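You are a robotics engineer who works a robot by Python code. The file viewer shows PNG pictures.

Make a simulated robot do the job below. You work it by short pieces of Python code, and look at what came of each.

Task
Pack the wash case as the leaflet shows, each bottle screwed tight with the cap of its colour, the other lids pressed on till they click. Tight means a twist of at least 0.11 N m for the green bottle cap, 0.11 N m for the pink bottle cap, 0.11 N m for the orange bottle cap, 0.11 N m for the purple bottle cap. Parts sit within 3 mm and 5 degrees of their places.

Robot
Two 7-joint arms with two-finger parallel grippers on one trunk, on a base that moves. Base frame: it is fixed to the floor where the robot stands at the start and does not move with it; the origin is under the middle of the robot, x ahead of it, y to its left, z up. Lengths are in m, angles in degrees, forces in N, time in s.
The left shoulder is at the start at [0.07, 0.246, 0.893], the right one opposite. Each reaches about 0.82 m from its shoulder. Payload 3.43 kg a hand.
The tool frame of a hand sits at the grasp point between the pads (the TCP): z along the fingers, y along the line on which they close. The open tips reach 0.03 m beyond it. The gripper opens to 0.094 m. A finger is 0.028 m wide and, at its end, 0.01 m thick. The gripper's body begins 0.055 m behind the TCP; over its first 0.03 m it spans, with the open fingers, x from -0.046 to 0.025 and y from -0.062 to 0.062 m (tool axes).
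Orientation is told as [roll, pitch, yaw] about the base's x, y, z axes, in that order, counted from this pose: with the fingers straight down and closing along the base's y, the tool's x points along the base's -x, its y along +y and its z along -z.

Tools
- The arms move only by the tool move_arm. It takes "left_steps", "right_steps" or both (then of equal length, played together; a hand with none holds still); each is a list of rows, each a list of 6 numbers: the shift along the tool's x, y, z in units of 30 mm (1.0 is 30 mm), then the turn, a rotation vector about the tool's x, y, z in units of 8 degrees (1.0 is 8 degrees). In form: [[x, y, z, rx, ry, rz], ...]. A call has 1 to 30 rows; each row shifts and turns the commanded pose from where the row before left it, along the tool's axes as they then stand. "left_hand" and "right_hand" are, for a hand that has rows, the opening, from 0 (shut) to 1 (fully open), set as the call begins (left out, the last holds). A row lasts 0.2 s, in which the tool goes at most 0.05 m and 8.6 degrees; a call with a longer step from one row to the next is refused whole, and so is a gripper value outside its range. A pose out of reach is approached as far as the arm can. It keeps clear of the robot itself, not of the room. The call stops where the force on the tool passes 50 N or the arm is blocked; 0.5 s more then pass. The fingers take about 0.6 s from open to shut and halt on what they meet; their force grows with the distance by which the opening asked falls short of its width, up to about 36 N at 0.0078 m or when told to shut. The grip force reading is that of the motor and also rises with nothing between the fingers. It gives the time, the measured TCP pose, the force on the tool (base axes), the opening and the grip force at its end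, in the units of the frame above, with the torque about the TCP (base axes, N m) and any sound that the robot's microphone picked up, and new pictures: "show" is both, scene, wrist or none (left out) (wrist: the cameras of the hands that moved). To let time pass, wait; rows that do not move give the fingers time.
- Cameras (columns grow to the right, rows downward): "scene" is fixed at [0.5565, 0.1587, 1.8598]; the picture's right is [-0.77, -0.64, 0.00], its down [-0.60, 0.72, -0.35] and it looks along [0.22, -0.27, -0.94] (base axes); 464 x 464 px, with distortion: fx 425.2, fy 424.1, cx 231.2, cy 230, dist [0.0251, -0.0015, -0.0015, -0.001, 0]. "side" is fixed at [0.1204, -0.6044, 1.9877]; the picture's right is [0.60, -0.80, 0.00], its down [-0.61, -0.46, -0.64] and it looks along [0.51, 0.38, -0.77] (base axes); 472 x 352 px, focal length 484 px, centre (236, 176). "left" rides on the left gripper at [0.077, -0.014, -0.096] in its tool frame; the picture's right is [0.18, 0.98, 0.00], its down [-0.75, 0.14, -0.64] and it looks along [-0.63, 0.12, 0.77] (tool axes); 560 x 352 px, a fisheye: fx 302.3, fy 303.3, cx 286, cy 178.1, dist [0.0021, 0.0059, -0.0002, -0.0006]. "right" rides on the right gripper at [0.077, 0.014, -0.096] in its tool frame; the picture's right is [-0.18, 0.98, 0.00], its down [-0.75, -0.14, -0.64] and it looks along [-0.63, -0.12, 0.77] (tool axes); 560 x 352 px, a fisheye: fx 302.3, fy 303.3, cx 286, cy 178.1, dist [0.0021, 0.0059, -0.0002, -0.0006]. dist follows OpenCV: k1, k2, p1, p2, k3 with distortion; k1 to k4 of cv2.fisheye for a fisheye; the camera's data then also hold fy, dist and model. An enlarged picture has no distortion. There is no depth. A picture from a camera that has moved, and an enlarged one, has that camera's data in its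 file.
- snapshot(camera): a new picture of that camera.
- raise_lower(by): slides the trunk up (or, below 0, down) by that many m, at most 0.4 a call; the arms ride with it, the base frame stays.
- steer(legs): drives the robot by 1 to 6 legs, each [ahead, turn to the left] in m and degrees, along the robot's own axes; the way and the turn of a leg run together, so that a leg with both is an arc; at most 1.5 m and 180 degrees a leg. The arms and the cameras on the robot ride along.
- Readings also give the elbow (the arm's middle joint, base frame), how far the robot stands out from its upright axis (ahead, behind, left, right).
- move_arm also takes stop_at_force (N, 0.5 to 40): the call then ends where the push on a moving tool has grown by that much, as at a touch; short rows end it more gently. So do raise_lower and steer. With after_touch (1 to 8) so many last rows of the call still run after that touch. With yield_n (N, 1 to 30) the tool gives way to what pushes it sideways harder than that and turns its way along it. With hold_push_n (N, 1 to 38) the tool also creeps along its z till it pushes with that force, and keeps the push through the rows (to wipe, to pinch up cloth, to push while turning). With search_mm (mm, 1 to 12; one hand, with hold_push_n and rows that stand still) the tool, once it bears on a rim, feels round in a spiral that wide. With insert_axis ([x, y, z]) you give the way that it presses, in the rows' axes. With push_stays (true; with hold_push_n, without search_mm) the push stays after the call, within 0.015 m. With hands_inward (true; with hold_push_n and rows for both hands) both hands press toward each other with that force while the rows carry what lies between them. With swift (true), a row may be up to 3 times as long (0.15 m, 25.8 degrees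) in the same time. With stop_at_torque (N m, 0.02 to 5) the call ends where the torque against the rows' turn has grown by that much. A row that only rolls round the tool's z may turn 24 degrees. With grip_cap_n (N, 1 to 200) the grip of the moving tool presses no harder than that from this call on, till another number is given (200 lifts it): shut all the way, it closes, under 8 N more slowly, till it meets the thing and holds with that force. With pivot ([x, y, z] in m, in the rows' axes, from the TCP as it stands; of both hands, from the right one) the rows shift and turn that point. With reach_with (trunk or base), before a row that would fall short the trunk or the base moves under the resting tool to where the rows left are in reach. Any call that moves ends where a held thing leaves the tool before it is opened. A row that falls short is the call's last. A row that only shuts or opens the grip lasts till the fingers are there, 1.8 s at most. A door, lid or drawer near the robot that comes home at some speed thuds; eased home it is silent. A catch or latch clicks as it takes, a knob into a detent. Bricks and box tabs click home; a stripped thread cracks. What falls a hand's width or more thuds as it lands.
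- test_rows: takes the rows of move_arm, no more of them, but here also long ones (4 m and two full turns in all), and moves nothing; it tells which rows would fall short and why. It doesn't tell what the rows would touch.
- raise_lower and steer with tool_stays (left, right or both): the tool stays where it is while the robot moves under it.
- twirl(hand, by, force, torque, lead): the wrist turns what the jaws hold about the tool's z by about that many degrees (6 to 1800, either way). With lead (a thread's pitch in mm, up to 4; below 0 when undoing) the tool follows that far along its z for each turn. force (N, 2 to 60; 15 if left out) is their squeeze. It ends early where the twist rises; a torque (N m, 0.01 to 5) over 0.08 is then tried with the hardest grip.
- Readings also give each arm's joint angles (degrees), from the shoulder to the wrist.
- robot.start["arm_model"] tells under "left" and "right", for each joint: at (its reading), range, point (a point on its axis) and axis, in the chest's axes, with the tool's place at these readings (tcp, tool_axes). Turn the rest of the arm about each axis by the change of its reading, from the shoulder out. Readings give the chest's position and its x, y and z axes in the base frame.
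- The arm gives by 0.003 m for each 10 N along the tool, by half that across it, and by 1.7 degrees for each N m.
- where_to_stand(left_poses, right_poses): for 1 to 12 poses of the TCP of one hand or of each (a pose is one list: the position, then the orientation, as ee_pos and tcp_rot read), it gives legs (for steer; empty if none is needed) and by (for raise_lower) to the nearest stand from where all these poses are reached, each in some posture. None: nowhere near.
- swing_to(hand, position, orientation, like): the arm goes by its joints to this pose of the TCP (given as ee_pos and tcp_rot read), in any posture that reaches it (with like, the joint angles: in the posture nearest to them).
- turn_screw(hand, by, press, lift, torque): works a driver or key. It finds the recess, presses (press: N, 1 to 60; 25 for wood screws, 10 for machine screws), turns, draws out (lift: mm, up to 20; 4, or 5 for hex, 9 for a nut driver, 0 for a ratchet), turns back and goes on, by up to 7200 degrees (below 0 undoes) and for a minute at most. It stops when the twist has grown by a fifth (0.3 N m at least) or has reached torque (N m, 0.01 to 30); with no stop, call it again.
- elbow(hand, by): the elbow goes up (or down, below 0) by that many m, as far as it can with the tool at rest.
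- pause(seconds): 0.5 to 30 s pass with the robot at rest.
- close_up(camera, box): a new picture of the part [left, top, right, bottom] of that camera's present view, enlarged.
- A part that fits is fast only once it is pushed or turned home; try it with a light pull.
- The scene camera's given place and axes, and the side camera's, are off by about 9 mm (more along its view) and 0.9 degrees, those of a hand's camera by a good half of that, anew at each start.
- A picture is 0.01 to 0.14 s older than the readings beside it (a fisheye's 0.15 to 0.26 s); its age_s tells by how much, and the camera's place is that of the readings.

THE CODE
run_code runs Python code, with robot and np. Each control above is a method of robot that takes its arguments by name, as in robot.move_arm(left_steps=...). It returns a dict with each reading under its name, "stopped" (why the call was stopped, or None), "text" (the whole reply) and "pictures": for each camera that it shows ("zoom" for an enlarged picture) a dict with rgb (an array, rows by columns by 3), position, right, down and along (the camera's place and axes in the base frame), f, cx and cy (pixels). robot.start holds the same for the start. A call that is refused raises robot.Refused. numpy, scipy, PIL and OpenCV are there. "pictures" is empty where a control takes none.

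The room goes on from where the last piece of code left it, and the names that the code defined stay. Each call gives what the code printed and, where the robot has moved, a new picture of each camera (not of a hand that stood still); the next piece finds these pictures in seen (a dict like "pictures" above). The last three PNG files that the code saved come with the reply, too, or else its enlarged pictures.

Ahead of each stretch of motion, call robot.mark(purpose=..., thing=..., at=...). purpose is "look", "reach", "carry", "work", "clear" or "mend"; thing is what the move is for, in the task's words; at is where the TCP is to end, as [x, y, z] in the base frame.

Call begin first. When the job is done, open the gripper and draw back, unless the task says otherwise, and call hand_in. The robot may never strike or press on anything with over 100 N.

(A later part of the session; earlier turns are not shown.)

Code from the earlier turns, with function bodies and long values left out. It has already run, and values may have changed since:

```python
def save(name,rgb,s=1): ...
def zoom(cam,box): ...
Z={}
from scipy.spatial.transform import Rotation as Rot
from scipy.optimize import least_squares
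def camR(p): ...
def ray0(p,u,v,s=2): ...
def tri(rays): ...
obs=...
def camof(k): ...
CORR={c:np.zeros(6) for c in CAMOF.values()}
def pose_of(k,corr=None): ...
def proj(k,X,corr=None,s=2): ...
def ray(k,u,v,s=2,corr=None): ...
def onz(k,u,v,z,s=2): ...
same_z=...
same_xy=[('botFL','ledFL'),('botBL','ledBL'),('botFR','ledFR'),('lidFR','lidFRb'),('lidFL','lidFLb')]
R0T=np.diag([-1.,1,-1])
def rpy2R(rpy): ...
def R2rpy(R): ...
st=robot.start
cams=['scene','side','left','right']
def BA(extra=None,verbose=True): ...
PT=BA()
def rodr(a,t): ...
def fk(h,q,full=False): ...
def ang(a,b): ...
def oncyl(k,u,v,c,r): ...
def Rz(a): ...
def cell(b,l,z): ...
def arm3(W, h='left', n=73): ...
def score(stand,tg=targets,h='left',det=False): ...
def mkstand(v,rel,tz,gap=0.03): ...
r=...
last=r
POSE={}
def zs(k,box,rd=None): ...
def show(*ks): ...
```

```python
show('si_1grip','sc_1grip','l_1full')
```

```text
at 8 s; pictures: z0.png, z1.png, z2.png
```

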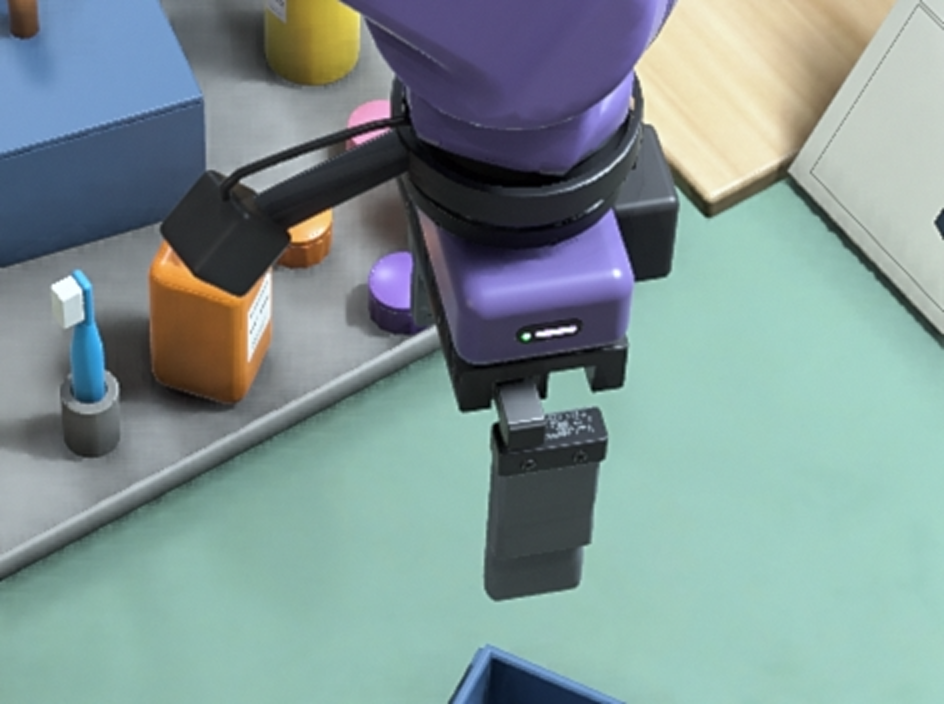

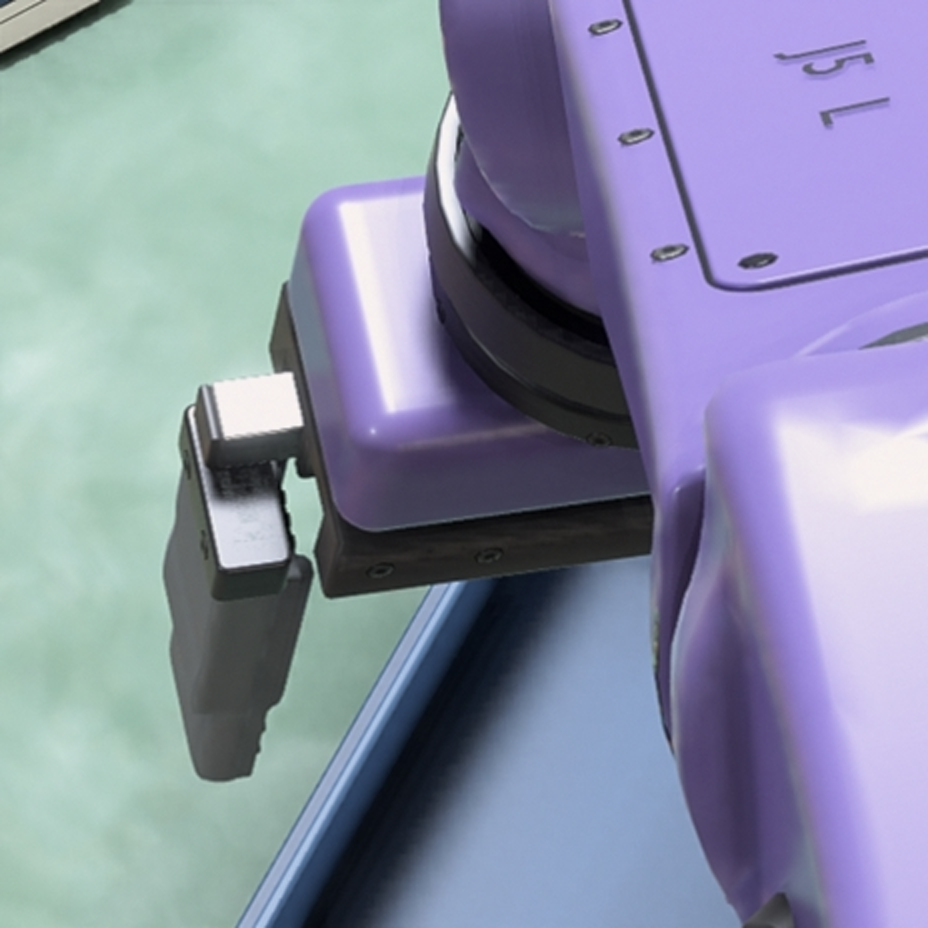

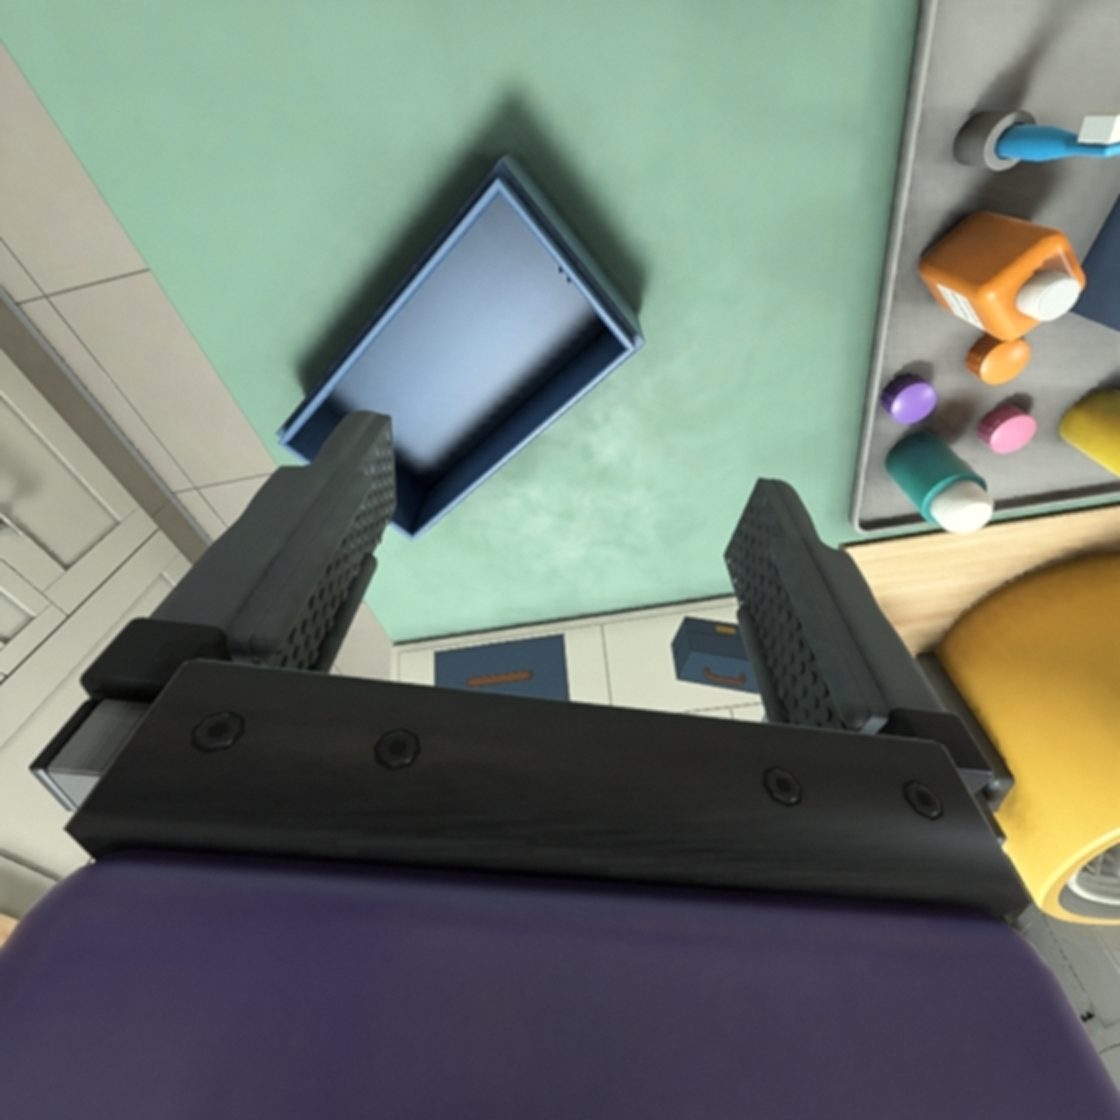

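```python
def addobs(k,d):
    for n,(u,v) in d.items():
        obs.setdefault(n,[]); obs[n]=[o for o in obs[n] if o[0]!=k]+[(k,u,v)]
addobs('l_1case',dict(rimFL=(709,96),rimFR=(144,770),rimBL=(1053,533),rimBR=(486,1020),ledFL=(713,51),ledFR=(139,747),ledBL=(1077,518),botFL=(735,37)))
addobs('r_1case',dict(rimFL=(859,328),rimFR=(156,894),rimBL=(1057,513),rimBR=(355,998),ledFL=(824,287),ledFR=(117,875),botFL=(660,236)))
addobs('l_1tray',dict(lidFR=(996,81),lidBR=(617,659),lidFRb=(697,104),orange=(436,571),cap_orange=(328,695),cap_purple=(148,776),cap_pink=(344,838),teal=(260,995),yellow=(714,929),beaker=(878,851),brush=(555,276)))
obs['lidFLb']=[('l_div',635,945),('sc_tray',218,549)]
# tool-frame points: name, sign of y, hand, picture, u, v
tobs=[('s1',-1,'left','l_1full',217,731),('s2',-1,'left','l_1full',397,748),('s2',1,'left','l_1full',782,786),('s1',1,'left','l_1full',923,799),
('s1',1,'left','sc_1grip',381,571),('s2',1,'left','sc_1grip',488,555),('s2',-1,'right','r_mid',136,881),('s2',1,'right','r_mid',681,828),('s1',1,'right','r_mid',936,802),
('ta',-1,'left','l_1full',391,417),('tb',-1,'left','l_1full',397,508),('ta',1,'left','l_1full',760,479),('tb',1,'left','l_1full',724,553),
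('ta',-1,'right','r_mid',251,459),('tb',-1,'right','r_mid',306,566),('ta',1,'right','r_mid',751,375),('tb',1,'right','r_mid',751,508),
('led',-1,'left','si_grip',404,312),('led',-1,'left','si_1grip',526,336),
('f1',-1,'left','si_grip',481,447),('f2',-1,'left','si_grip',526,413),('f1',-1,'left','si_1grip',529,464),('f2',-1,'left','si_1grip',580,457),
('oa',-1,'left','si_grip',519,637),('ob',-1,'left','si_grip',593,582),('oa',-1,'left','si_1grip',490,599),('ob',-1,'left','si_1grip',579,588),('ta',1,'left','si_grip',263,463),('ta',1,'left','sc_1grip',250,776)]
TP={'s1':[.02,.043,-.065],'s2':[.02,.026,-.065],'ta':[.013,.047,.03],'tb':[-.013,.047,.03],'led':[.01,.05,-.09],'f1':[.007,.062,-.05],'f2':[-.007,.062,-.05],'oa':[.012,.055,.028],'ob':[-.012,.055,.028]}
DP={}   # per stop and hand: correction of the TCP reading
def stopid(k,h): return (round(POSE[k]['time'],2),h)
def toolpose(rd,h,dp=None):
    P=np.array(rd[h+'_ee_pos']);R=rpy2R(rd[h+'_tcp_rot']); d=(DP if dp is None else dp).get((round(rd['time'],2),h))
    if d is None: return P,R
    return P+d[:3],Rot.from_rotvec(d[3:]).as_matrix()@R
def pose_of(k,corr=None,dp=None):
    p=Z[k]; cam=camof(k); c=(corr or CORR)[cam]
    if '_R' not in p: p['_R']=camR(p)
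    R0=p['_R']; o=np.array(p['position'])+R0@c[:3]; R=R0@Rot.from_rotvec(c[3:]).as_matrix()
    if cam in('left','right'):
        d=(DP if dp is None else dp).get(stopid(k,cam))
        if d is not None:
            P=np.array(POSE[k][cam+'_ee_pos']); Rd=Rot.from_rotvec(d[3:]).as_matrix(); o=P+d[:3]+Rd@(o-P); R=Rd@R
    return o,R
def BA(verbose=True):
    names=list(obs); idx={n:i for i,n in enumerate(names)}; tn=list(TP)
    X0=np.array([PT[n] if n in PT else tri([ray(*o) for o in obs[n]])[0] for n in names])
    used=sorted({o[0] for n in names for o in obs[n]}|{t[3] for t in tobs})
    stops=sorted({stopid(k,camof(k)) for k in used if camof(k) in('left','right')}|{stopid(t[3],t[2]) for t in tobs})
    byk={k:([idx[n] for n in names for o in obs[n] if o[0]==k],np.array([o[1:] for n in names for o in obs[n] if o[0]==k],float)) for k in used}
    n1=24+6*len(stops); n2=n1+3*len(tn)
    def res(x,det=False):
        corr={c:x[6*i:6*i+6] for i,c in enumerate(cams)}; dp={s:x[24+6*i:30+6*i] for i,s in enumerate(stops)}
        T={n:x[n1+3*i:n1+3*i+3] for i,n in enumerate(tn)}; X=x[n2:].reshape(-1,3); r=[]; D={}
        P={k:pose_of(k,corr,dp) for k in used}; TPs={}
        for k in used:
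            ii,uv=byk[k]
            if not ii: continue
            o,R=P[k];p=Z[k];Y=(X[ii]-o)@R
            e=(np.array([p['cx'],p['cy']])+p['f']*Y[:,:2]/Y[:,2:])*2-uv
            sg=np.sqrt(1.5**2+(0.0002*2*p['f']/Y[:,2:])**2); r.append((e/sg).ravel())
            if det:
                for i,ee,y in zip(ii,e,Y): D[(names[i],k)]=ee/2/p['f']*y[2]*1000
        for n,sg,h,k,u,v in tobs:
            if (k,h) not in TPs: TPs[k,h]=toolpose(POSE[k],h,dp)
            Pt,Rt=TPs[k,h]; o,R=P[k];p=Z[k];Y=(Pt+Rt@(T[n]*[1,sg,1])-o)@R
            e=(np.array([p['cx'],p['cy']])+p['f']*Y[:2]/Y[2])*2-[u,v]
            s=np.sqrt(1.5**2+((0.0005 if n[0] in 'to' else 0.0001)*2*p['f']/Y[2])**2); r.append(e/s); D[(n,sg,k)]=e/2/p['f']*Y[2]*1000
        r.append([(T['ta'][0]+T['tb'][0])/.0005,(T['ta'][1]-.047)/.0007,(T['tb'][1]-.047)/.0007,(T['ta'][2]-.0295)/.0007,(T['tb'][2]-.0295)/.0007,(T['oa'][0]+T['ob'][0])/.001,(T['oa'][2]-.028)/.001,(T['ob'][2]-.028)/.001,(T['oa'][1]-.056)/.001,(T['ob'][1]-.056)/.001,
                  (T['f1'][0]+T['f2'][0])/.0003,(T['f1'][1]-T['f2'][1])/.0002,(T['f1'][2]-T['f2'][2])/.0002,(T['s1'][0]-T['s2'][0])/.0001,(T['s1'][2]-T['s2'][2])/.0001,(T['led'][1]-.05)/.005,(T['f1'][1]-.062)/.002])
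        for g in same_z:
            z=np.array([X[idx[n],2] for n in g if n in idx]); r.append((z-z.mean())/0.0002)
        for a,b in same_xy: r.append((X[idx[a],:2]-X[idx[b],:2])/0.0004)
        for c in cams:
            sp,sr=(np.array([.005,.005,.009]),np.radians(0.7)) if c in('scene','side') else (np.array([.003,.003,.005]),np.radians(0.4))
            r+=[corr[c][:3]/sp,corr[c][3:]/sr]
        for s in stops: r+=[dp[s][:3]/0.0005,dp[s][3:]/np.radians(0.08)]
        return D if det else np.concatenate(r)
    x0=np.r_[np.concatenate([CORR[c] for c in cams]),np.concatenate([DP.get(s,np.zeros(6)) for s in stops]),np.concatenate([TP[n] for n in tn]),X0.ravel()]
    s=least_squares(res,x0,loss='soft_l1',f_scale=2,x_scale=0.001,max_nfev=25)
    for i,c in enumerate(cams): CORR[c]=s.x[6*i:6*i+6].copy()
    for i,t in enumerate(stops): DP[t]=s.x[24+6*i:30+6*i].copy()
    for i,n in enumerate(tn): TP[n]=s.x[n1+3*i:n1+3*i+3].copy()
    for n in names: PT[n]=s.x[n2:].reshape(-1,3)[idx[n]]
    sd=np.sqrt(np.diag(np.linalg.pinv(s.jac.T@s.jac)))
    for i,c in enumerate(cams): print(c,(CORR[c][:3]*1000).round(1),np.degrees(CORR[c][3:]).round(2),'sd',(sd[6*i:6*i+3]*1000).round(1),np.degrees(sd[6*i+3:6*i+6]).round(2))
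    for t in stops: print(t,(DP[t][:3]*1000).round(1),np.degrees(DP[t][3:]).round(2))
    D=res(s.x,True); print('rms mm',np.sqrt(np.mean([e@e for e in D.values()])),[(k,e.round(1)) for k,e in D.items() if np.linalg.norm(e)>0.9])
    if verbose:
        for n in tn: print(n,TP[n])
        for n in names: print(n,PT[n],(sd[n2+3*idx[n]:n2+3+3*idx[n]]*1000).round(1))
BA()
```

```text
scene [-1.5 10.7  5.4] [-1.58 -0.12  0.2 ] sd [1.9 1.8 1.4] [0.11 0.12 0.08]
side [6.  4.7 2.6] [-0.13 -0.22  0.01] sd [2.2 2.  1.7] [0.09 0.11 0.07]
left [ 3.2 -0.5  0.9] [-0.28 -0.09 -0.01] sd [0.2 0.5 0.8] [0.1  0.09 0.08]
right [7.2 0.1 4.9] [ 0.06  0.45 -0.29] sd [0.2 0.5 0.8] [0.09 0.08 0.07]
(0.0, 'left') [-0.  -0.2  0.2] [ 0.02  0.09 -0.02]
(0.0, 'right') [-0.2  0.2  0.2] [ 0.01 -0.04 -0.  ]
(8.2, 'left') [ 0.2 -0.  -0.3] [ 0.01 -0.1   0.01]
(8.2, 'right') [-0.   0.1 -0.1] [0.01 0.01 0.01]
rms mm 0.511118859761313 [(('lidBR', 'l_1tray'), array([-0.7, -0.6])), (('lidFR', 'l_1tray'), array([ 1. , -0.1])), (('teal', 'l_1tray'), array([-0.1,  1.6])), (('botBL', 'r_case'), array([-0.2,  1.3])), (('ledFL', 'sc_case'), array([-0.7,  0.9])), (('lidFLb', 'sc_tray'), array([2.5, 0.2])), (('lidFR', 'si_C'), array([0.7, 1.1])), (('teal_lid', 'si_div'), array([-0.1,  1.3])), (('tb', 1, 'l_1full'), array([-0.6,  0.9])), (('tb', 1, 'r_mid'), array([-0.6, -1.4])), (('oa', -1, 'si_1grip'), array([ 0.9, -0.3])), (('ta', 1, 'si_grip'), array([0.1, 0.9]))]
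s1 [ 0.0237  0.0399 -0.0639]
s2 [ 0.0237  0.0219 -0.0639]
ta [0.0135 0.048  0.0293]
tb [-0.0136  0.0476  0.0292]
led [ 0.007   0.0496 -0.0908]
f1 [ 0.0074  0.0635 -0.0495]
f2 [-0.0074  0.0635 -0.0494]
oa [0.0132 0.0562 0.0279]
ob [-0.0129  0.0568  0.0286]
L_topL [0.6962 0.2755 0.8553] [1.  0.8 1.1]
L_topR [0.6332 0.1008 0.8553] [0.8 0.6 1.1]
c1L [0.7129 0.2191 0.8552] [1.  0.8 1.1]
c1R [0.6821 0.1337 0.8553] [0.9 0.7 1.1]
c2L [0.7457 0.2071 0.8552] [1.  0.8 1.1]
c2R [0.7147 0.1219 0.8553] [0.9 0.7 1.1]
c3L [0.7784 0.195  0.8552] [1.  0.8 1.1]
c3R [0.7475 0.11   0.8552] [0.9 0.7 1.1]
rimFL [ 0.6306 -0.252   0.8625] [0.7 0.5 1.1]
rimFR [ 0.6644 -0.4447  0.8625] [0.8 0.7 1.1]
rimBL [ 0.7287 -0.2352  0.8624] [0.8 0.6 1.1]
rimBR [ 0.7623 -0.4273  0.8625] [0.9 0.7 1.1]
botFL [ 0.6257 -0.2493  0.8022] [0.8 0.5 1.2]
lidBL [0.9686 0.163  0.8738] [1.3 0.9 1.1]
lidBR [ 0.8594 -0.0085  0.8739] [1.  0.7 1.1]
lidFR [0.7682 0.0491 0.8736] [0.9 0.7 1.1]
lidFL [0.8782 0.2212 0.8738] [1.2 0.9 1.1]
lidFRb [0.7681 0.0492 0.8055] [0.9 0.7 1.2]
lidFLb [0.8782 0.2212 0.8053] [1.3 0.9 1.2]
purple [1.0324 0.1254 0.8922] [1.4 0.9 1.1]
beaker [0.9763 0.0683 0.8657] [1.2 0.8 1.2]
yellow [0.9509 0.0068 0.8932] [1.1 0.8 1.2]
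teal [ 0.919  -0.1044  0.884 ] [1.1 0.7 1.3]
cap_pink [ 0.9239 -0.0482  0.8236] [1.2 0.8 1.1]
cap_purple [ 0.8658 -0.1012  0.8236] [1.1 0.7 1.1]
cap_orange [ 0.867  -0.0486  0.8236] [1.1 0.7 1.1]
orange [ 0.7998 -0.0581  0.8922] [0.9 0.6 1.1]
pink [0.7119 0.0704 0.8922] [0.8 0.7 1.1]
green [0.6697 0.02   0.8921] [0.8 0.6 1.1]
red [0.5952 0.0011 0.8943] [0.7 0.6 1.1]
cap_green [0.6619 0.0913 0.8235] [0.8 0.7 1.1]
teal_lid [0.7429 0.2473 0.8295] [1.1 0.8 1.3]
brush [ 0.7453 -0.043   0.9033] [0.8 0.6 1.1]
Ls2 [0.6645 0.189  0.8308] [0.9 0.7 1.3]
botBL [ 0.7318 -0.2298  0.802 ] [0.9 0.6 1.2]
botFR [ 0.661  -0.4494  0.8021] [0.9 0.7 1.2]
ledFL [ 0.6255 -0.249   0.8509] [0.7 0.5 1.1]
ledFR [ 0.6608 -0.4496  0.8509] [0.8 0.7 1.1]
ledBL [ 0.7321 -0.2299  0.8508] [0.9 0.6 1.1]
ledBR [ 0.7674 -0.4309  0.8508] [1.  0.8 1.1]
at 8 s; pictures: none, as the robot has not moved
```

```python
def Ryaw(psi): return Rz(psi)@R0T
def yawof(R): return np.degrees(np.arctan2(-R[1,0],-R[0,0]))
def plan(P0,R0,wps,vmax=0.042,wmax=8.0,ease=True,blend=0.04,vend=0.006):
    # wps: list of (pos, total turn from the start as world rotvec in deg about z [, tilt R]) -> here (pos, R or yaw)
    y0=yawof(R0); tilt0=Rot.from_matrix(Ryaw(y0).T@R0).as_rotvec()
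    K=[np.r_[P0,y0,np.degrees(tilt0)]]
    first=True
    for w in wps:
        t=w[2] if len(w)>2 else [0,0,0]
        K.append(np.r_[w[0],w[1],t])
    K=np.array(K,float)
    ref=plan.yaw if plan.yaw is not None else K[1,3]
    K[0,3]+=360*round((ref-K[0,3])/360)
    pts=[K[0]]
    for i in range(1,len(K)-1):
        a,b=np.linalg.norm(K[i,:3]-K[i-1,:3]),np.linalg.norm(K[i+1,:3]-K[i,:3])
        if min(a,b)<1e-5: pts.append(K[i]); continue
        rr=min(blend,a/2,b/2); A=K[i]+(K[i-1]-K[i])*rr/a; B=K[i]+(K[i+1]-K[i])*rr/b
        for t in np.linspace(0,1,15): pts.append((1-t)**2*A+2*t*(1-t)*K[i]+t*t*B)
    pts.append(K[-1]); pts=np.array(pts); d=np.diff(pts,axis=0)
    c=np.maximum(np.linalg.norm(d[:,:3],axis=1)/vmax,np.linalg.norm(d[:,3:],axis=1)/wmax)+1e-9; s=np.r_[0,np.cumsum(c)]; T=s[-1]
    n=max(1,int(np.ceil(T)))
    while True:
        k=np.arange(n); v=np.minimum(1,np.minimum(0.3+0.35*k,0.2+0.3*k[::-1])) if ease else np.ones(n)
        if v.sum()>=T: break
        n+=1
    ss=np.cumsum(v)/v.sum()*T; Q=np.stack([np.interp(ss,s,pts[:,j]) for j in range(7)],1)
    rows=[];P,R=np.array(P0,float),R0.copy()
    for qq in Q:
        Rn=Ryaw(qq[3])@Rot.from_rotvec(np.radians(qq[4:])).as_matrix()
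        rows.append(list(np.r_[R.T@(qq[:3]-P)/0.03,np.degrees(Rot.from_matrix(R.T@Rn).as_rotvec())/8])); P,R=qq[:3],Rn
    return [[float(x) for x in r] for r in rows],P,R,Q
plan.yaw=None
CMD={'P':np.array(last['left_ee_pos']),'R':rpy2R(last['left_tcp_rot']),'yaw':-42.1}
def brief(r,h='left'):
    print('t',r['time'],'stop',r['stopped'],'| pos',r[h+'_ee_pos'],'rot',r[h+'_tcp_rot'],'F',r[h+'_wrist_force'],'M',r[h+'_moment'],'w',r[h+'_width'],'g',r[h+'_grip_force'],'\n   q',r[h+'_joint angles'],'elbow',r[h+'_elbow'],'chest',r['chest position'])
    std=('time','left_','right_','trunk','robot x','stands','chest')
    for l in r['text'].split('\n'):
        if not l.startswith(std): print('   >>',l)
def resync(r=None):
    r=r or last; CMD['P']=np.array(r['left_ee_pos']); CMD['R']=rpy2R(r['left_tcp_rot']); y=yawof(CMD['R']); CMD['yaw']=y+360*round((CMD['yaw']-y)/360)
def rowsfor(wps,**pk):
    plan.yaw=CMD['yaw']; return plan(CMD['P'],CMD['R'],wps,**pk)
def test(wps,**pk):
    rows,P,R,Q=rowsfor(wps,**pk); print(len(rows),'rows:',robot.test_rows(left_steps=rows[:30])['text'])
def go(wps,hand=None,pk={},still=0,**kw):
    global last
    rows,P,R,Q=rowsfor(wps,**pk); rows+= [[0.]*6]*still
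    assert len(rows)<=30,len(rows)
    if hand is not None: kw['left_hand']=float(hand)
    r=robot.move_arm(left_steps=rows,**kw); last=r; brief(r)
    CMD.update(P=P,R=R,yaw=wps[-1][1])
    e=np.array(r['left_ee_pos'])-P; er=np.degrees(Rot.from_matrix(rpy2R(r['left_tcp_rot'])@R.T).as_rotvec())
    print('   err mm',(e*1000).round(1),'deg',er.round(2))
    if r['stopped']: resync(r)
    return r
Lc=(PT['L_topL']+PT['L_topR'])/2; La=ang(PT['L_topR'],PT['L_topL']); print(Lc,La)
w1=[([0.69,0.05,0.99],La-180+20),(Lc+[0,0,0.09],La-180),(Lc+[0,0,0.055],La-180)]
test(w1)
test(w1+[(Lc+[0,0,0.008],La-180)])
```

```text
[0.6647 0.1881 0.8553] 70.15306337794274
15 rows: every row is in reach
16 rows: every row is in reach
at 8 s; pictures: scene, side
```

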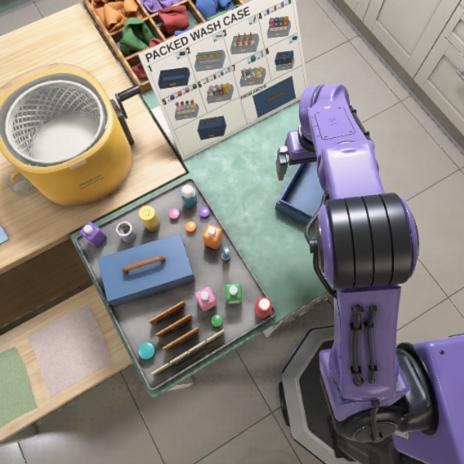

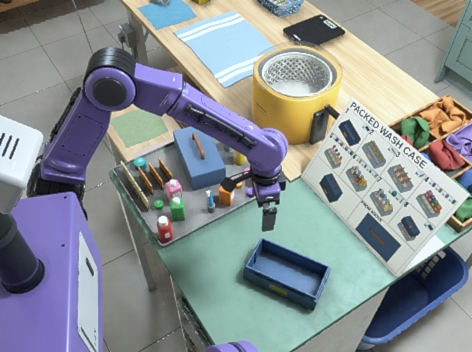

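```python
robot.mark(purpose='reach',thing='long divider',at=list(map(float,Lc+[0,0,0.008])))
w1[-1]=(Lc+[0,0,0.045],La-180)
r=go(w1,hand=0.26)
zs('l_2a',[140,0,420,260]); zs('l_2b',[230,60,350,200]); zs('si_2',[90,110,210,215])
show('l_2a','l_2b','si_2')
```

```text
t 11.7 stop None | pos [0.6654, 0.1871, 0.8997] rot [0.3, 0.3, -109.7] F [-0.2, -0.5, -0.1] M [0.02, 0.01, -0.03] w 0.0252 g 0.0 
   q [164.5, 32.3, -61.2, 131.5, 0.0, -14.7, -126.2] elbow [0.5663, 0.1507, 1.4103] chest [0.176, -0.0667, 1.191]
   >> left joints allow a turn about the tool's z of: [60.0, -350.0]
   err mm [ 0.7 -1.  -0.6] deg [ 0.18 -0.38  0.15]
at 12 s; pictures: scene, left, side, z0.png, z1.png, z2.png
```

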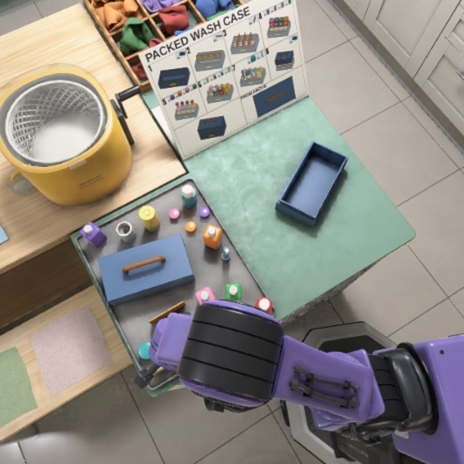

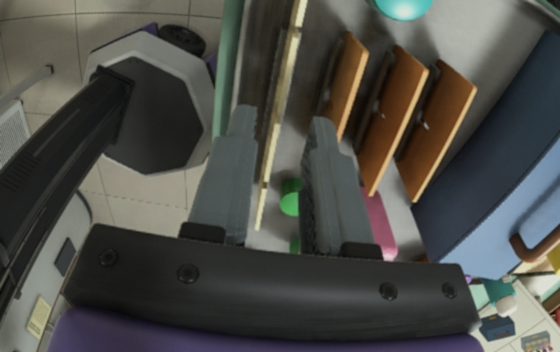

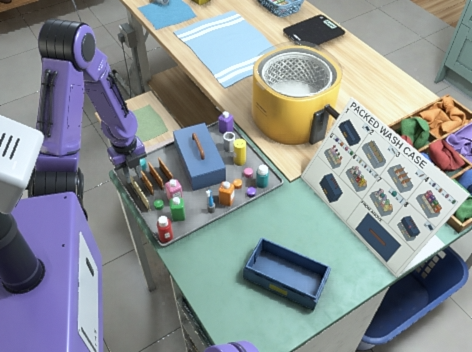

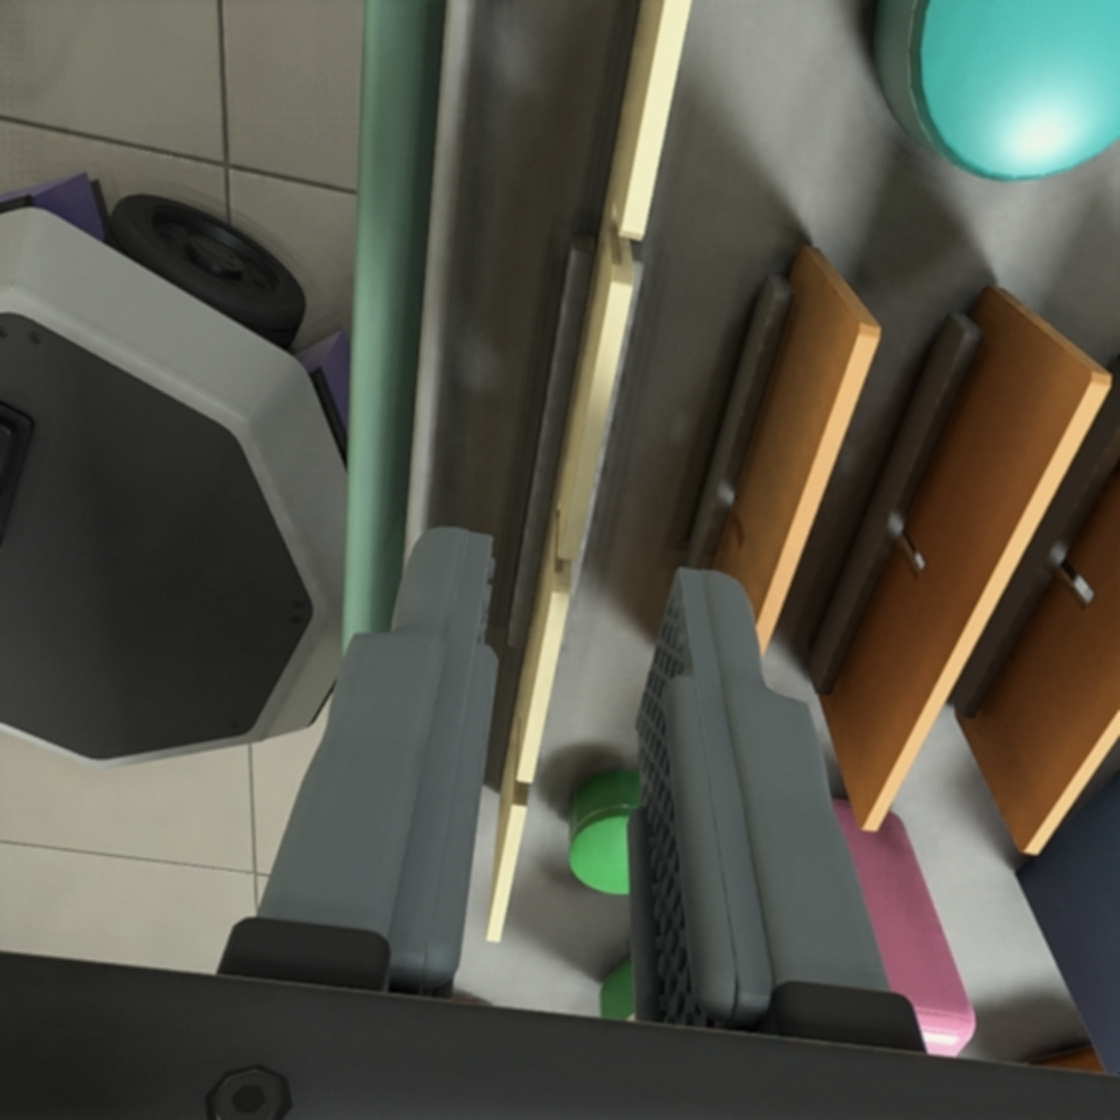

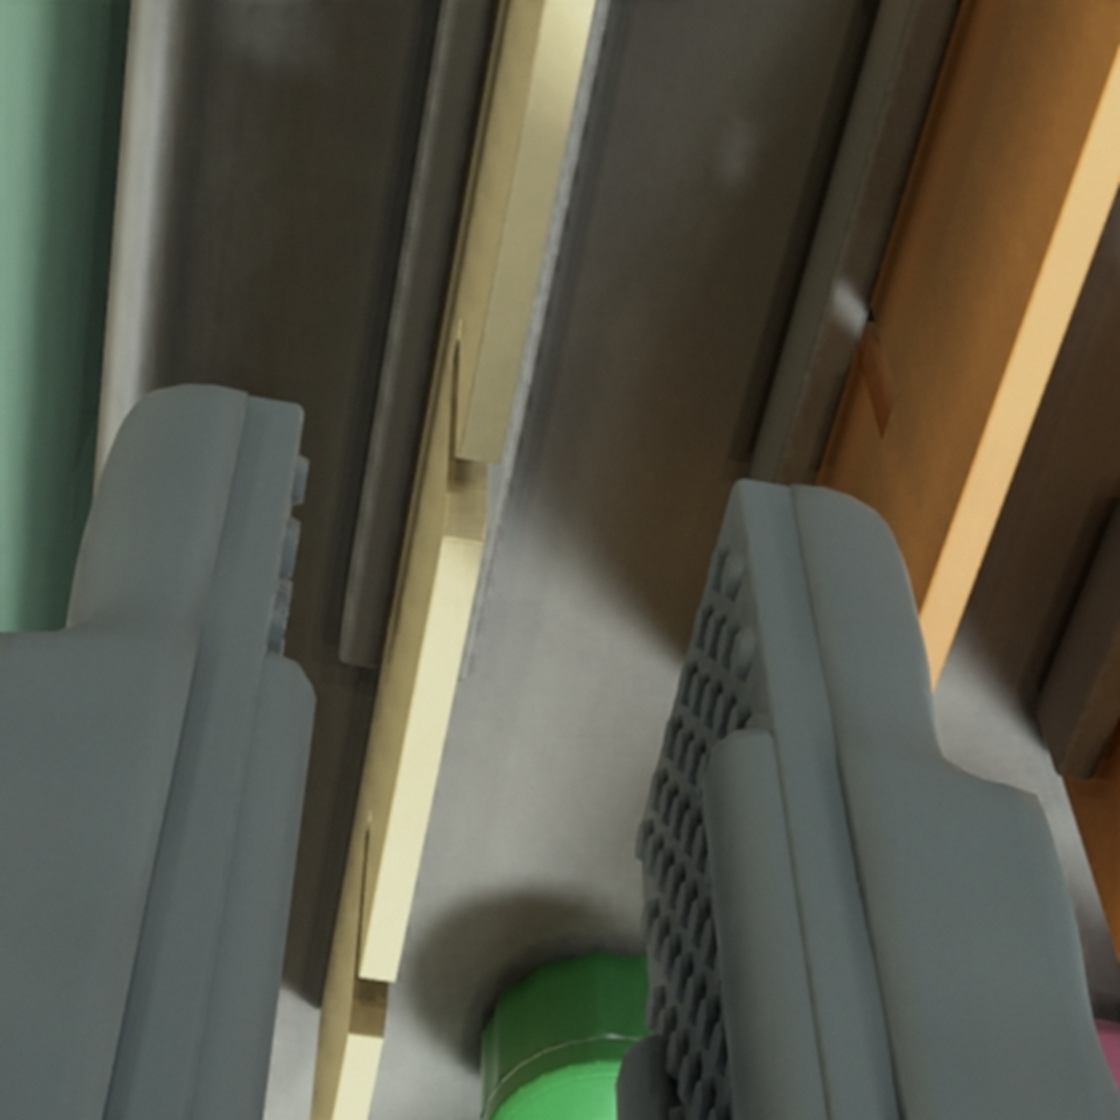

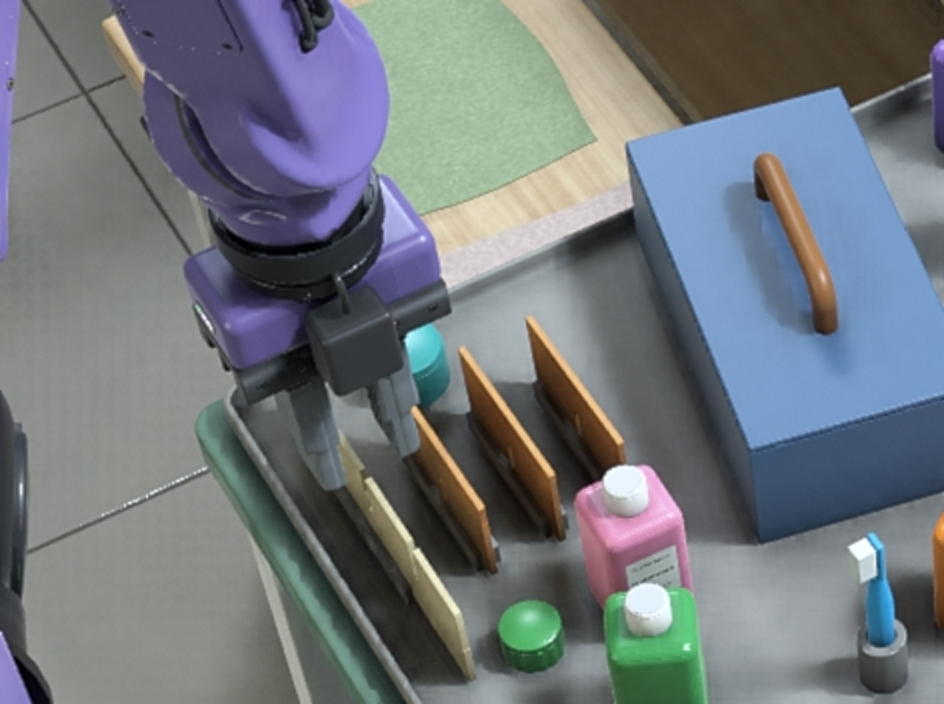

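```python
addobs('l_2a',dict(L_topR=(494,940),c1L=(869,331),c1R=(870,830),c2L=(1099,380),c2R=(1031,854),Ls1a=(631,238),Ls1b=(622,286)))
addobs('l_2b',dict(Ls2a=(478,461),Ls2b=(461,539),Ls3a=(378,979),Ls3b=(365,1035)))
addobs('l_slot',dict(Ls2b=(436,393),Ls2a=(496,427),Ls1b=(899,604),Ls1a=(958,633)))
addobs('sc_div',dict(Ls1a=(293,717),Ls1b=(313,706),Ls2a=(475,606),Ls2b=(497,595),Ls3a=(654,497),Ls3b=(677,484)))
addobs('l_div',dict(Ls3b=(332,354),Ls3a=(364,370)))
same_z[0]+=['Ls1a','Ls1b','Ls2a','Ls2b','Ls3a','Ls3b']
BA(False)
def intool(X,rd=None):
    P,R=toolpose(rd or last,'left'); return (np.array(X)-P)@R
for n in ['L_topL','Ls1a','Ls1b','Ls2a','Ls2b','Ls3a','Ls3b','L_topR','c1L','c1R','c2L','c2R','c3L','c3R']: print(n,PT[n],(intool(PT[n])*1000).round(1))
```

```text
scene [-2.5 11.   5.8] [-1.58 -0.03  0.16] sd [1.9 1.7 1.2] [0.1  0.11 0.07]
side [6.7 3.8 3.3] [-0.18 -0.27  0.01] sd [2.  2.  1.5] [0.09 0.09 0.07]
left [ 3.3 -0.5  0.4] [-0.24 -0.16 -0.06] sd [0.2 0.5 0.7] [0.1  0.08 0.08]
right [7.1 0.  4.5] [ 0.06  0.44 -0.31] sd [0.2 0.5 0.7] [0.09 0.07 0.07]
(0.0, 'left') [-0.2 -0.3  0. ] [0.01 0.11 0.01]
(0.0, 'right') [-0.2  0.2  0.2] [-0.   -0.03  0.  ]
(8.2, 'left') [ 0.1  0.  -0.3] [ 0.   -0.13  0.03]
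(8.2, 'right') [-0.   0.1 -0. ] [0.01 0.   0.01]
(11.7, 'left') [0.3 0.  0.3] [ 0.02  0.03 -0.05]
rms mm 3.425020955558386 [(('lidFR', 'l_1tray'), array([ 1. , -0.1])), (('teal', 'l_1tray'), array([-0.1,  1.6])), (('L_topR', 'l_2a'), array([-0.1,  0.9])), (('c1R', 'l_2a'), array([-32.8,  -3.4])), (('c2R', 'l_2a'), array([-32.1,  -3.5])), (('botBL', 'r_case'), array([-0.2,  1.3])), (('ledFL', 'sc_case'), array([-0.6,  0.9])), (('lidFLb', 'sc_tray'), array([2.6, 0.2])), (('lidFR', 'si_C'), array([0.7, 1.1])), (('c1R', 'si_div'), array([ 0.7, -0.9])), (('c2R', 'si_div'), array([ 0.6, -0.7])), (('teal_lid', 'si_div'), array([-0. ,  1.4])), (('tb', 1, 'l_1full'), array([-0.6,  1. ])), (('tb', 1, 'r_mid'), array([-0.5, -1.3])), (('oa', -1, 'si_1grip'), array([ 1. , -0.3])), (('ta', 1, 'si_grip'), array([-0.,  1.]))]
L_topL [0.6953 0.2749 0.8557] [92.5 -2.  44.7]
Ls1a [0.6811 0.2354 0.8558] [50.5 -2.  44.4]
Ls1b [0.6791 0.2299 0.8557] [44.6 -2.  44.4]
Ls2a [0.6651 0.191  0.8558] [ 3.2 -2.  44.2]
Ls2b [0.6627 0.1853 0.8557] [-2.9 -2.4 44.2]
Ls3a [0.6489 0.1462 0.8557] [-44.4  -2.1  44.1]
Ls3b [0.6466 0.1402 0.8556] [-50.8  -2.3  44.1]
L_topR [0.6326 0.1008 0.8556] [-92.7  -2.1  43.9]
c1L [0.7118 0.2187 0.8556] [45.1 32.6 44.7]
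c1R [0.6816 0.1332 0.8559] [-45.6  33.   44. ]
c2L [0.7444 0.2066 0.8556] [44.8 67.3 44.9]
c2R [0.7142 0.1214 0.8559] [-45.7  67.7  44.2]
c3L [0.7774 0.1946 0.8557] [ 44.6 102.4  45. ]
c3R [0.7466 0.1097 0.8557] [-45.8 102.2  44.5]
at 12 s; pictures: none, as the robot has not moved
```

```python
for n in('c1R','c2R'): obs[n]=[o for o in obs[n] if o[0]!='l_2a']
addobs('l_2a',dict(c2R=(870,830),c3R=(1031,854)))
BA(False)
def believe(rd=None):
    P,R=toolpose(rd or last,'left'); CMD['P']=P; CMD['R']=R; y=yawof(R); CMD['yaw']=y+360*round((CMD['yaw']-y)/360)
believe()
Lc=np.mean([PT[n] for n in ['Ls1a','Ls1b','Ls2a','Ls2b','Ls3a','Ls3b','L_topL','L_topR']],0); La=ang(PT['L_topR'],PT['L_topL']); print(Lc,La,intool(Lc))
r=go([(Lc+[0,0,0.030],La-180),(Lc+[0,0,0.008],La-180)],pk=dict(vmax=0.02))
def grip(v,n=1,**kw):
    global last
    r=robot.move_arm(left_steps=[[0.]*6]*n,left_hand=float(v),**kw); last=r; brief(r); return r
r=grip(0)
zs('l_3a',[140,0,420,260]); zs('si_3',[90,120,210,225]); show('l_3a','si_3')
```

```text
scene [-2.5 11.2  5.5] [-1.57 -0.03  0.16] sd [1.8 1.7 1.2] [0.1  0.11 0.07]
side [6.5 4.2 3. ] [-0.17 -0.26 -0.01] sd [2.  2.  1.5] [0.09 0.09 0.07]
left [ 3.3 -0.6  0.1] [-0.3  -0.13 -0.04] sd [0.2 0.5 0.7] [0.1  0.08 0.07]
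right [ 7.2 -0.   4.3] [ 0.05  0.42 -0.31] sd [0.2 0.5 0.7] [0.09 0.07 0.07]
(0.0, 'left') [-0.2 -0.4 -0.1] [-0.    0.14  0.02]
(0.0, 'right') [-0.1  0.2  0.1] [-0.   -0.03  0.01]
(8.2, 'left') [ 0.1 -0.1 -0.5] [-0.01 -0.1   0.02]
(8.2, 'right') [-0.  0. -0.] [0.01 0.   0.  ]
(11.7, 'left') [0.3 0.3 0.7] [-0.03 -0.01 -0.06]
rms mm 0.49671885819219075 [(('lidBR', 'l_1tray'), array([-0.7, -0.6])), (('lidFR', 'l_1tray'), array([ 1. , -0.1])), (('teal', 'l_1tray'), array([-0.1,  1.5])), (('botBL', 'r_case'), array([-0.2,  1.3])), (('ledFL', 'sc_case'), array([-0.6,  0.9])), (('lidFLb', 'sc_tray'), array([2.5, 0.2])), (('lidFR', 'si_C'), array([0.6, 1.1])), (('teal_lid', 'si_div'), array([-0. ,  1.4])), (('tb', 1, 'l_1full'), array([-0.6,  1. ])), (('tb', 1, 'r_mid'), array([-0.5, -1.3])), (('oa', -1, 'si_1grip'), array([ 1. , -0.3])), (('ta', 1, 'si_grip'), array([0. , 1.1]))]
[0.664  0.188  0.8555] 70.21613138015006 [-0.0002 -0.0021  0.0449]
t 13.1 stop None | pos [0.665, 0.1895, 0.8638] rot [-0.1, -0.2, -110.1] F [0.0, 0.3, 0.1] M [0.01, 0.02, 0.01] w 0.0252 g 0.1 
   q [159.9, 39.4, -58.8, 128.4, -2.4, -9.5, -127.2] elbow [0.5931, 0.1602, 1.3829] chest [0.1761, -0.0665, 1.191]
   >> left joints allow a turn about the tool's z of: [90.0, -360.0]
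   err mm [1.  1.5 0.3] deg [-0.15  0.16 -0.32]
t 13.7 stop None | pos [0.6653, 0.1892, 0.8637] rot [-0.1, -0.2, -110.1] F [0.7, 0.0, -0.1] M [-0.02, -0.01, 0.01] w 0.0022 g 36.3 
   q [159.9, 39.4, -58.8, 128.4, -2.4, -9.5, -127.2] elbow [0.5939, 0.1647, 1.3797] chest [0.1761, -0.0667, 1.191]
   >> left joints allow a turn about the tool's z of: [90.0, -360.0]
at 14 s; pictures: scene, left, side, z0.png, z1.png
```

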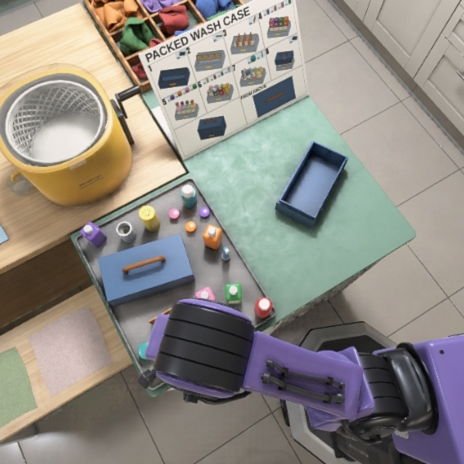

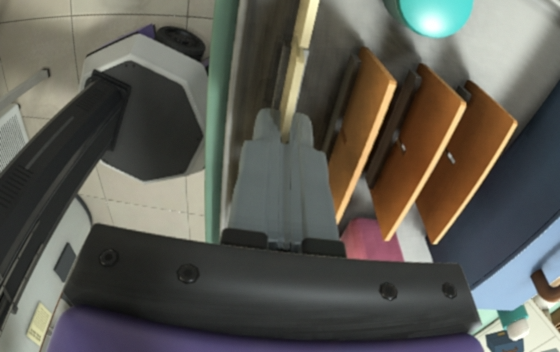

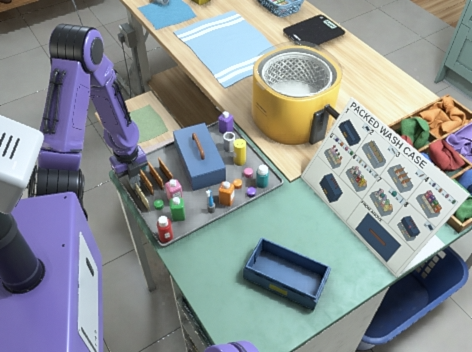

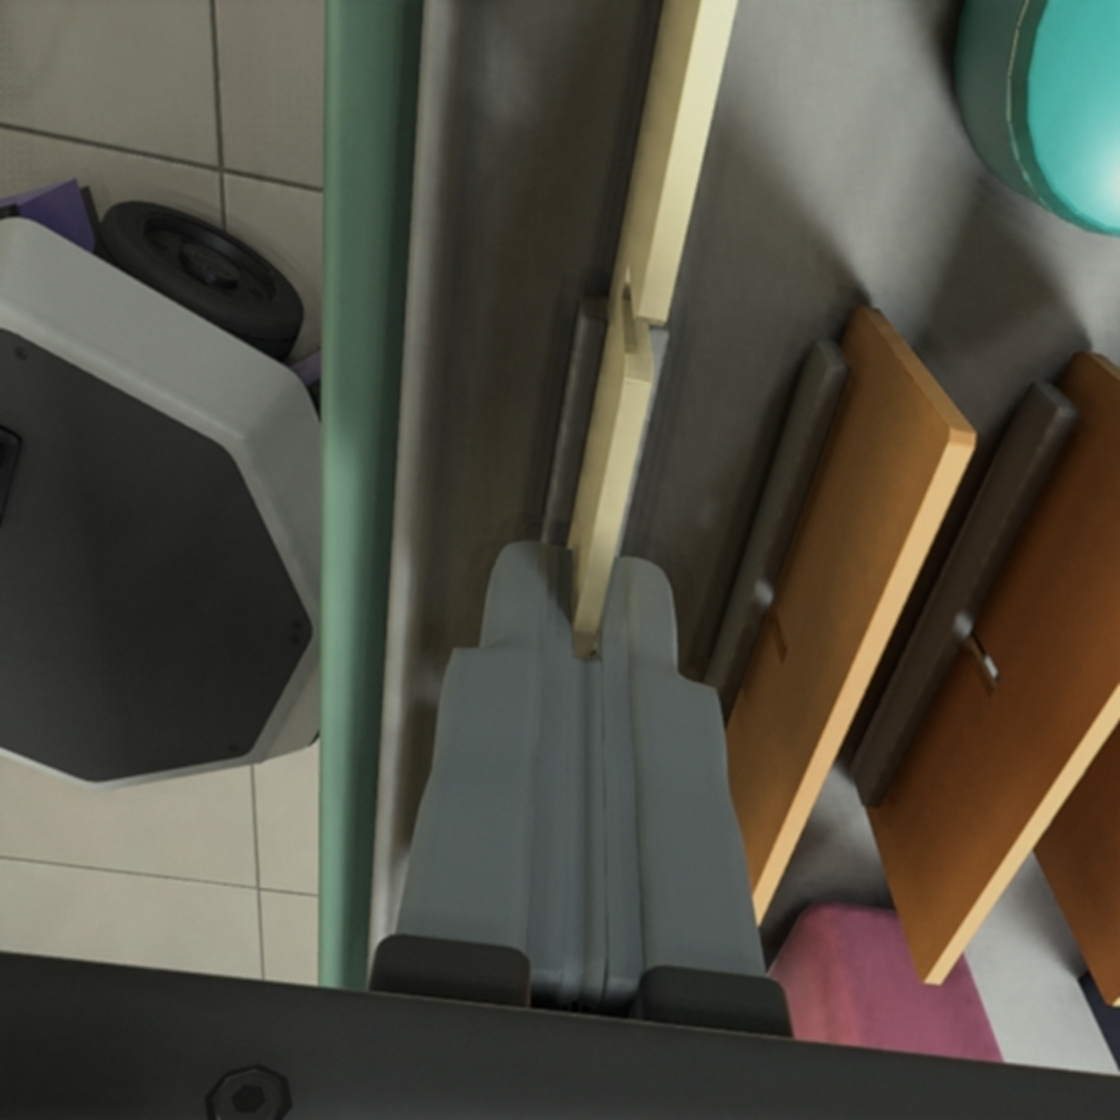

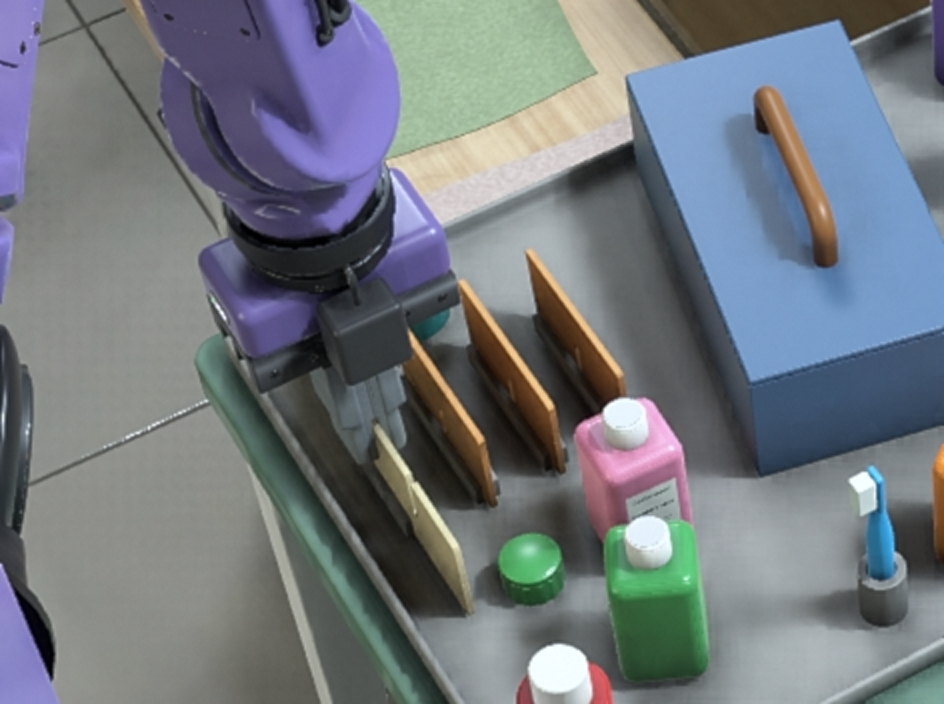

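```python
believe()
CC=np.mean([PT[n][:2] for n in ['rimFL','rimFR','rimBL','rimBR']],0); PSI=(ang(PT['rimFR'],PT['rimFL'])+ang(PT['rimBR'],PT['rimBL']))/2-90; ZR=np.mean([PT[n][2] for n in ['rimFL','rimFR','rimBL','rimBR']]); print(CC,PSI,ZR)
P0=CMD['P'].copy()
w=[(P0+[0,0,0.03],CMD['yaw']),(P0+[0.005,0,0.125],CMD['yaw']),(cell(0,0.02,0.99),PSI-90),(cell(0,0,ZR+0.058+0.008),PSI-90)]
test(w)
robot.mark(purpose='carry',thing='long divider',at=list(map(float,cell(0,0,0.863))))
r=go(w)
zs('l_4a',[140,0,420,260]); zs('si_4',[232,205,342,314]); zs('r_4',[445,60,560,195]); zs('sc_4',[265,135,360,230]); show('l_4a','si_4','r_4')
```

```text
[ 0.6959 -0.3398] 9.954735357693394 0.8629855477718832
19 rows: every row is in reach
t 18.0 stop None | pos [0.6943, -0.3405, 0.9271] rot [0.2, 0.3, -80.1] F [-0.4, 1.4, -0.3] M [-0.01, 0.02, 0.04] w 0.0022 g 35.8 
   q [126.3, -13.3, 2.5, 80.6, 21.7, -52.6, -17.2] elbow [0.5257, -0.1454, 1.3321] chest [0.1753, -0.0681, 1.1905]
   >> left joints allow a turn about the tool's z of: [200.0, -50.0]
   err mm [-1.6 -0.7 -1.9] deg [ 0.33 -0.15 -0.06]
at 18 s; pictures: scene, left, side, z0.png, z1.png, z2.png
```

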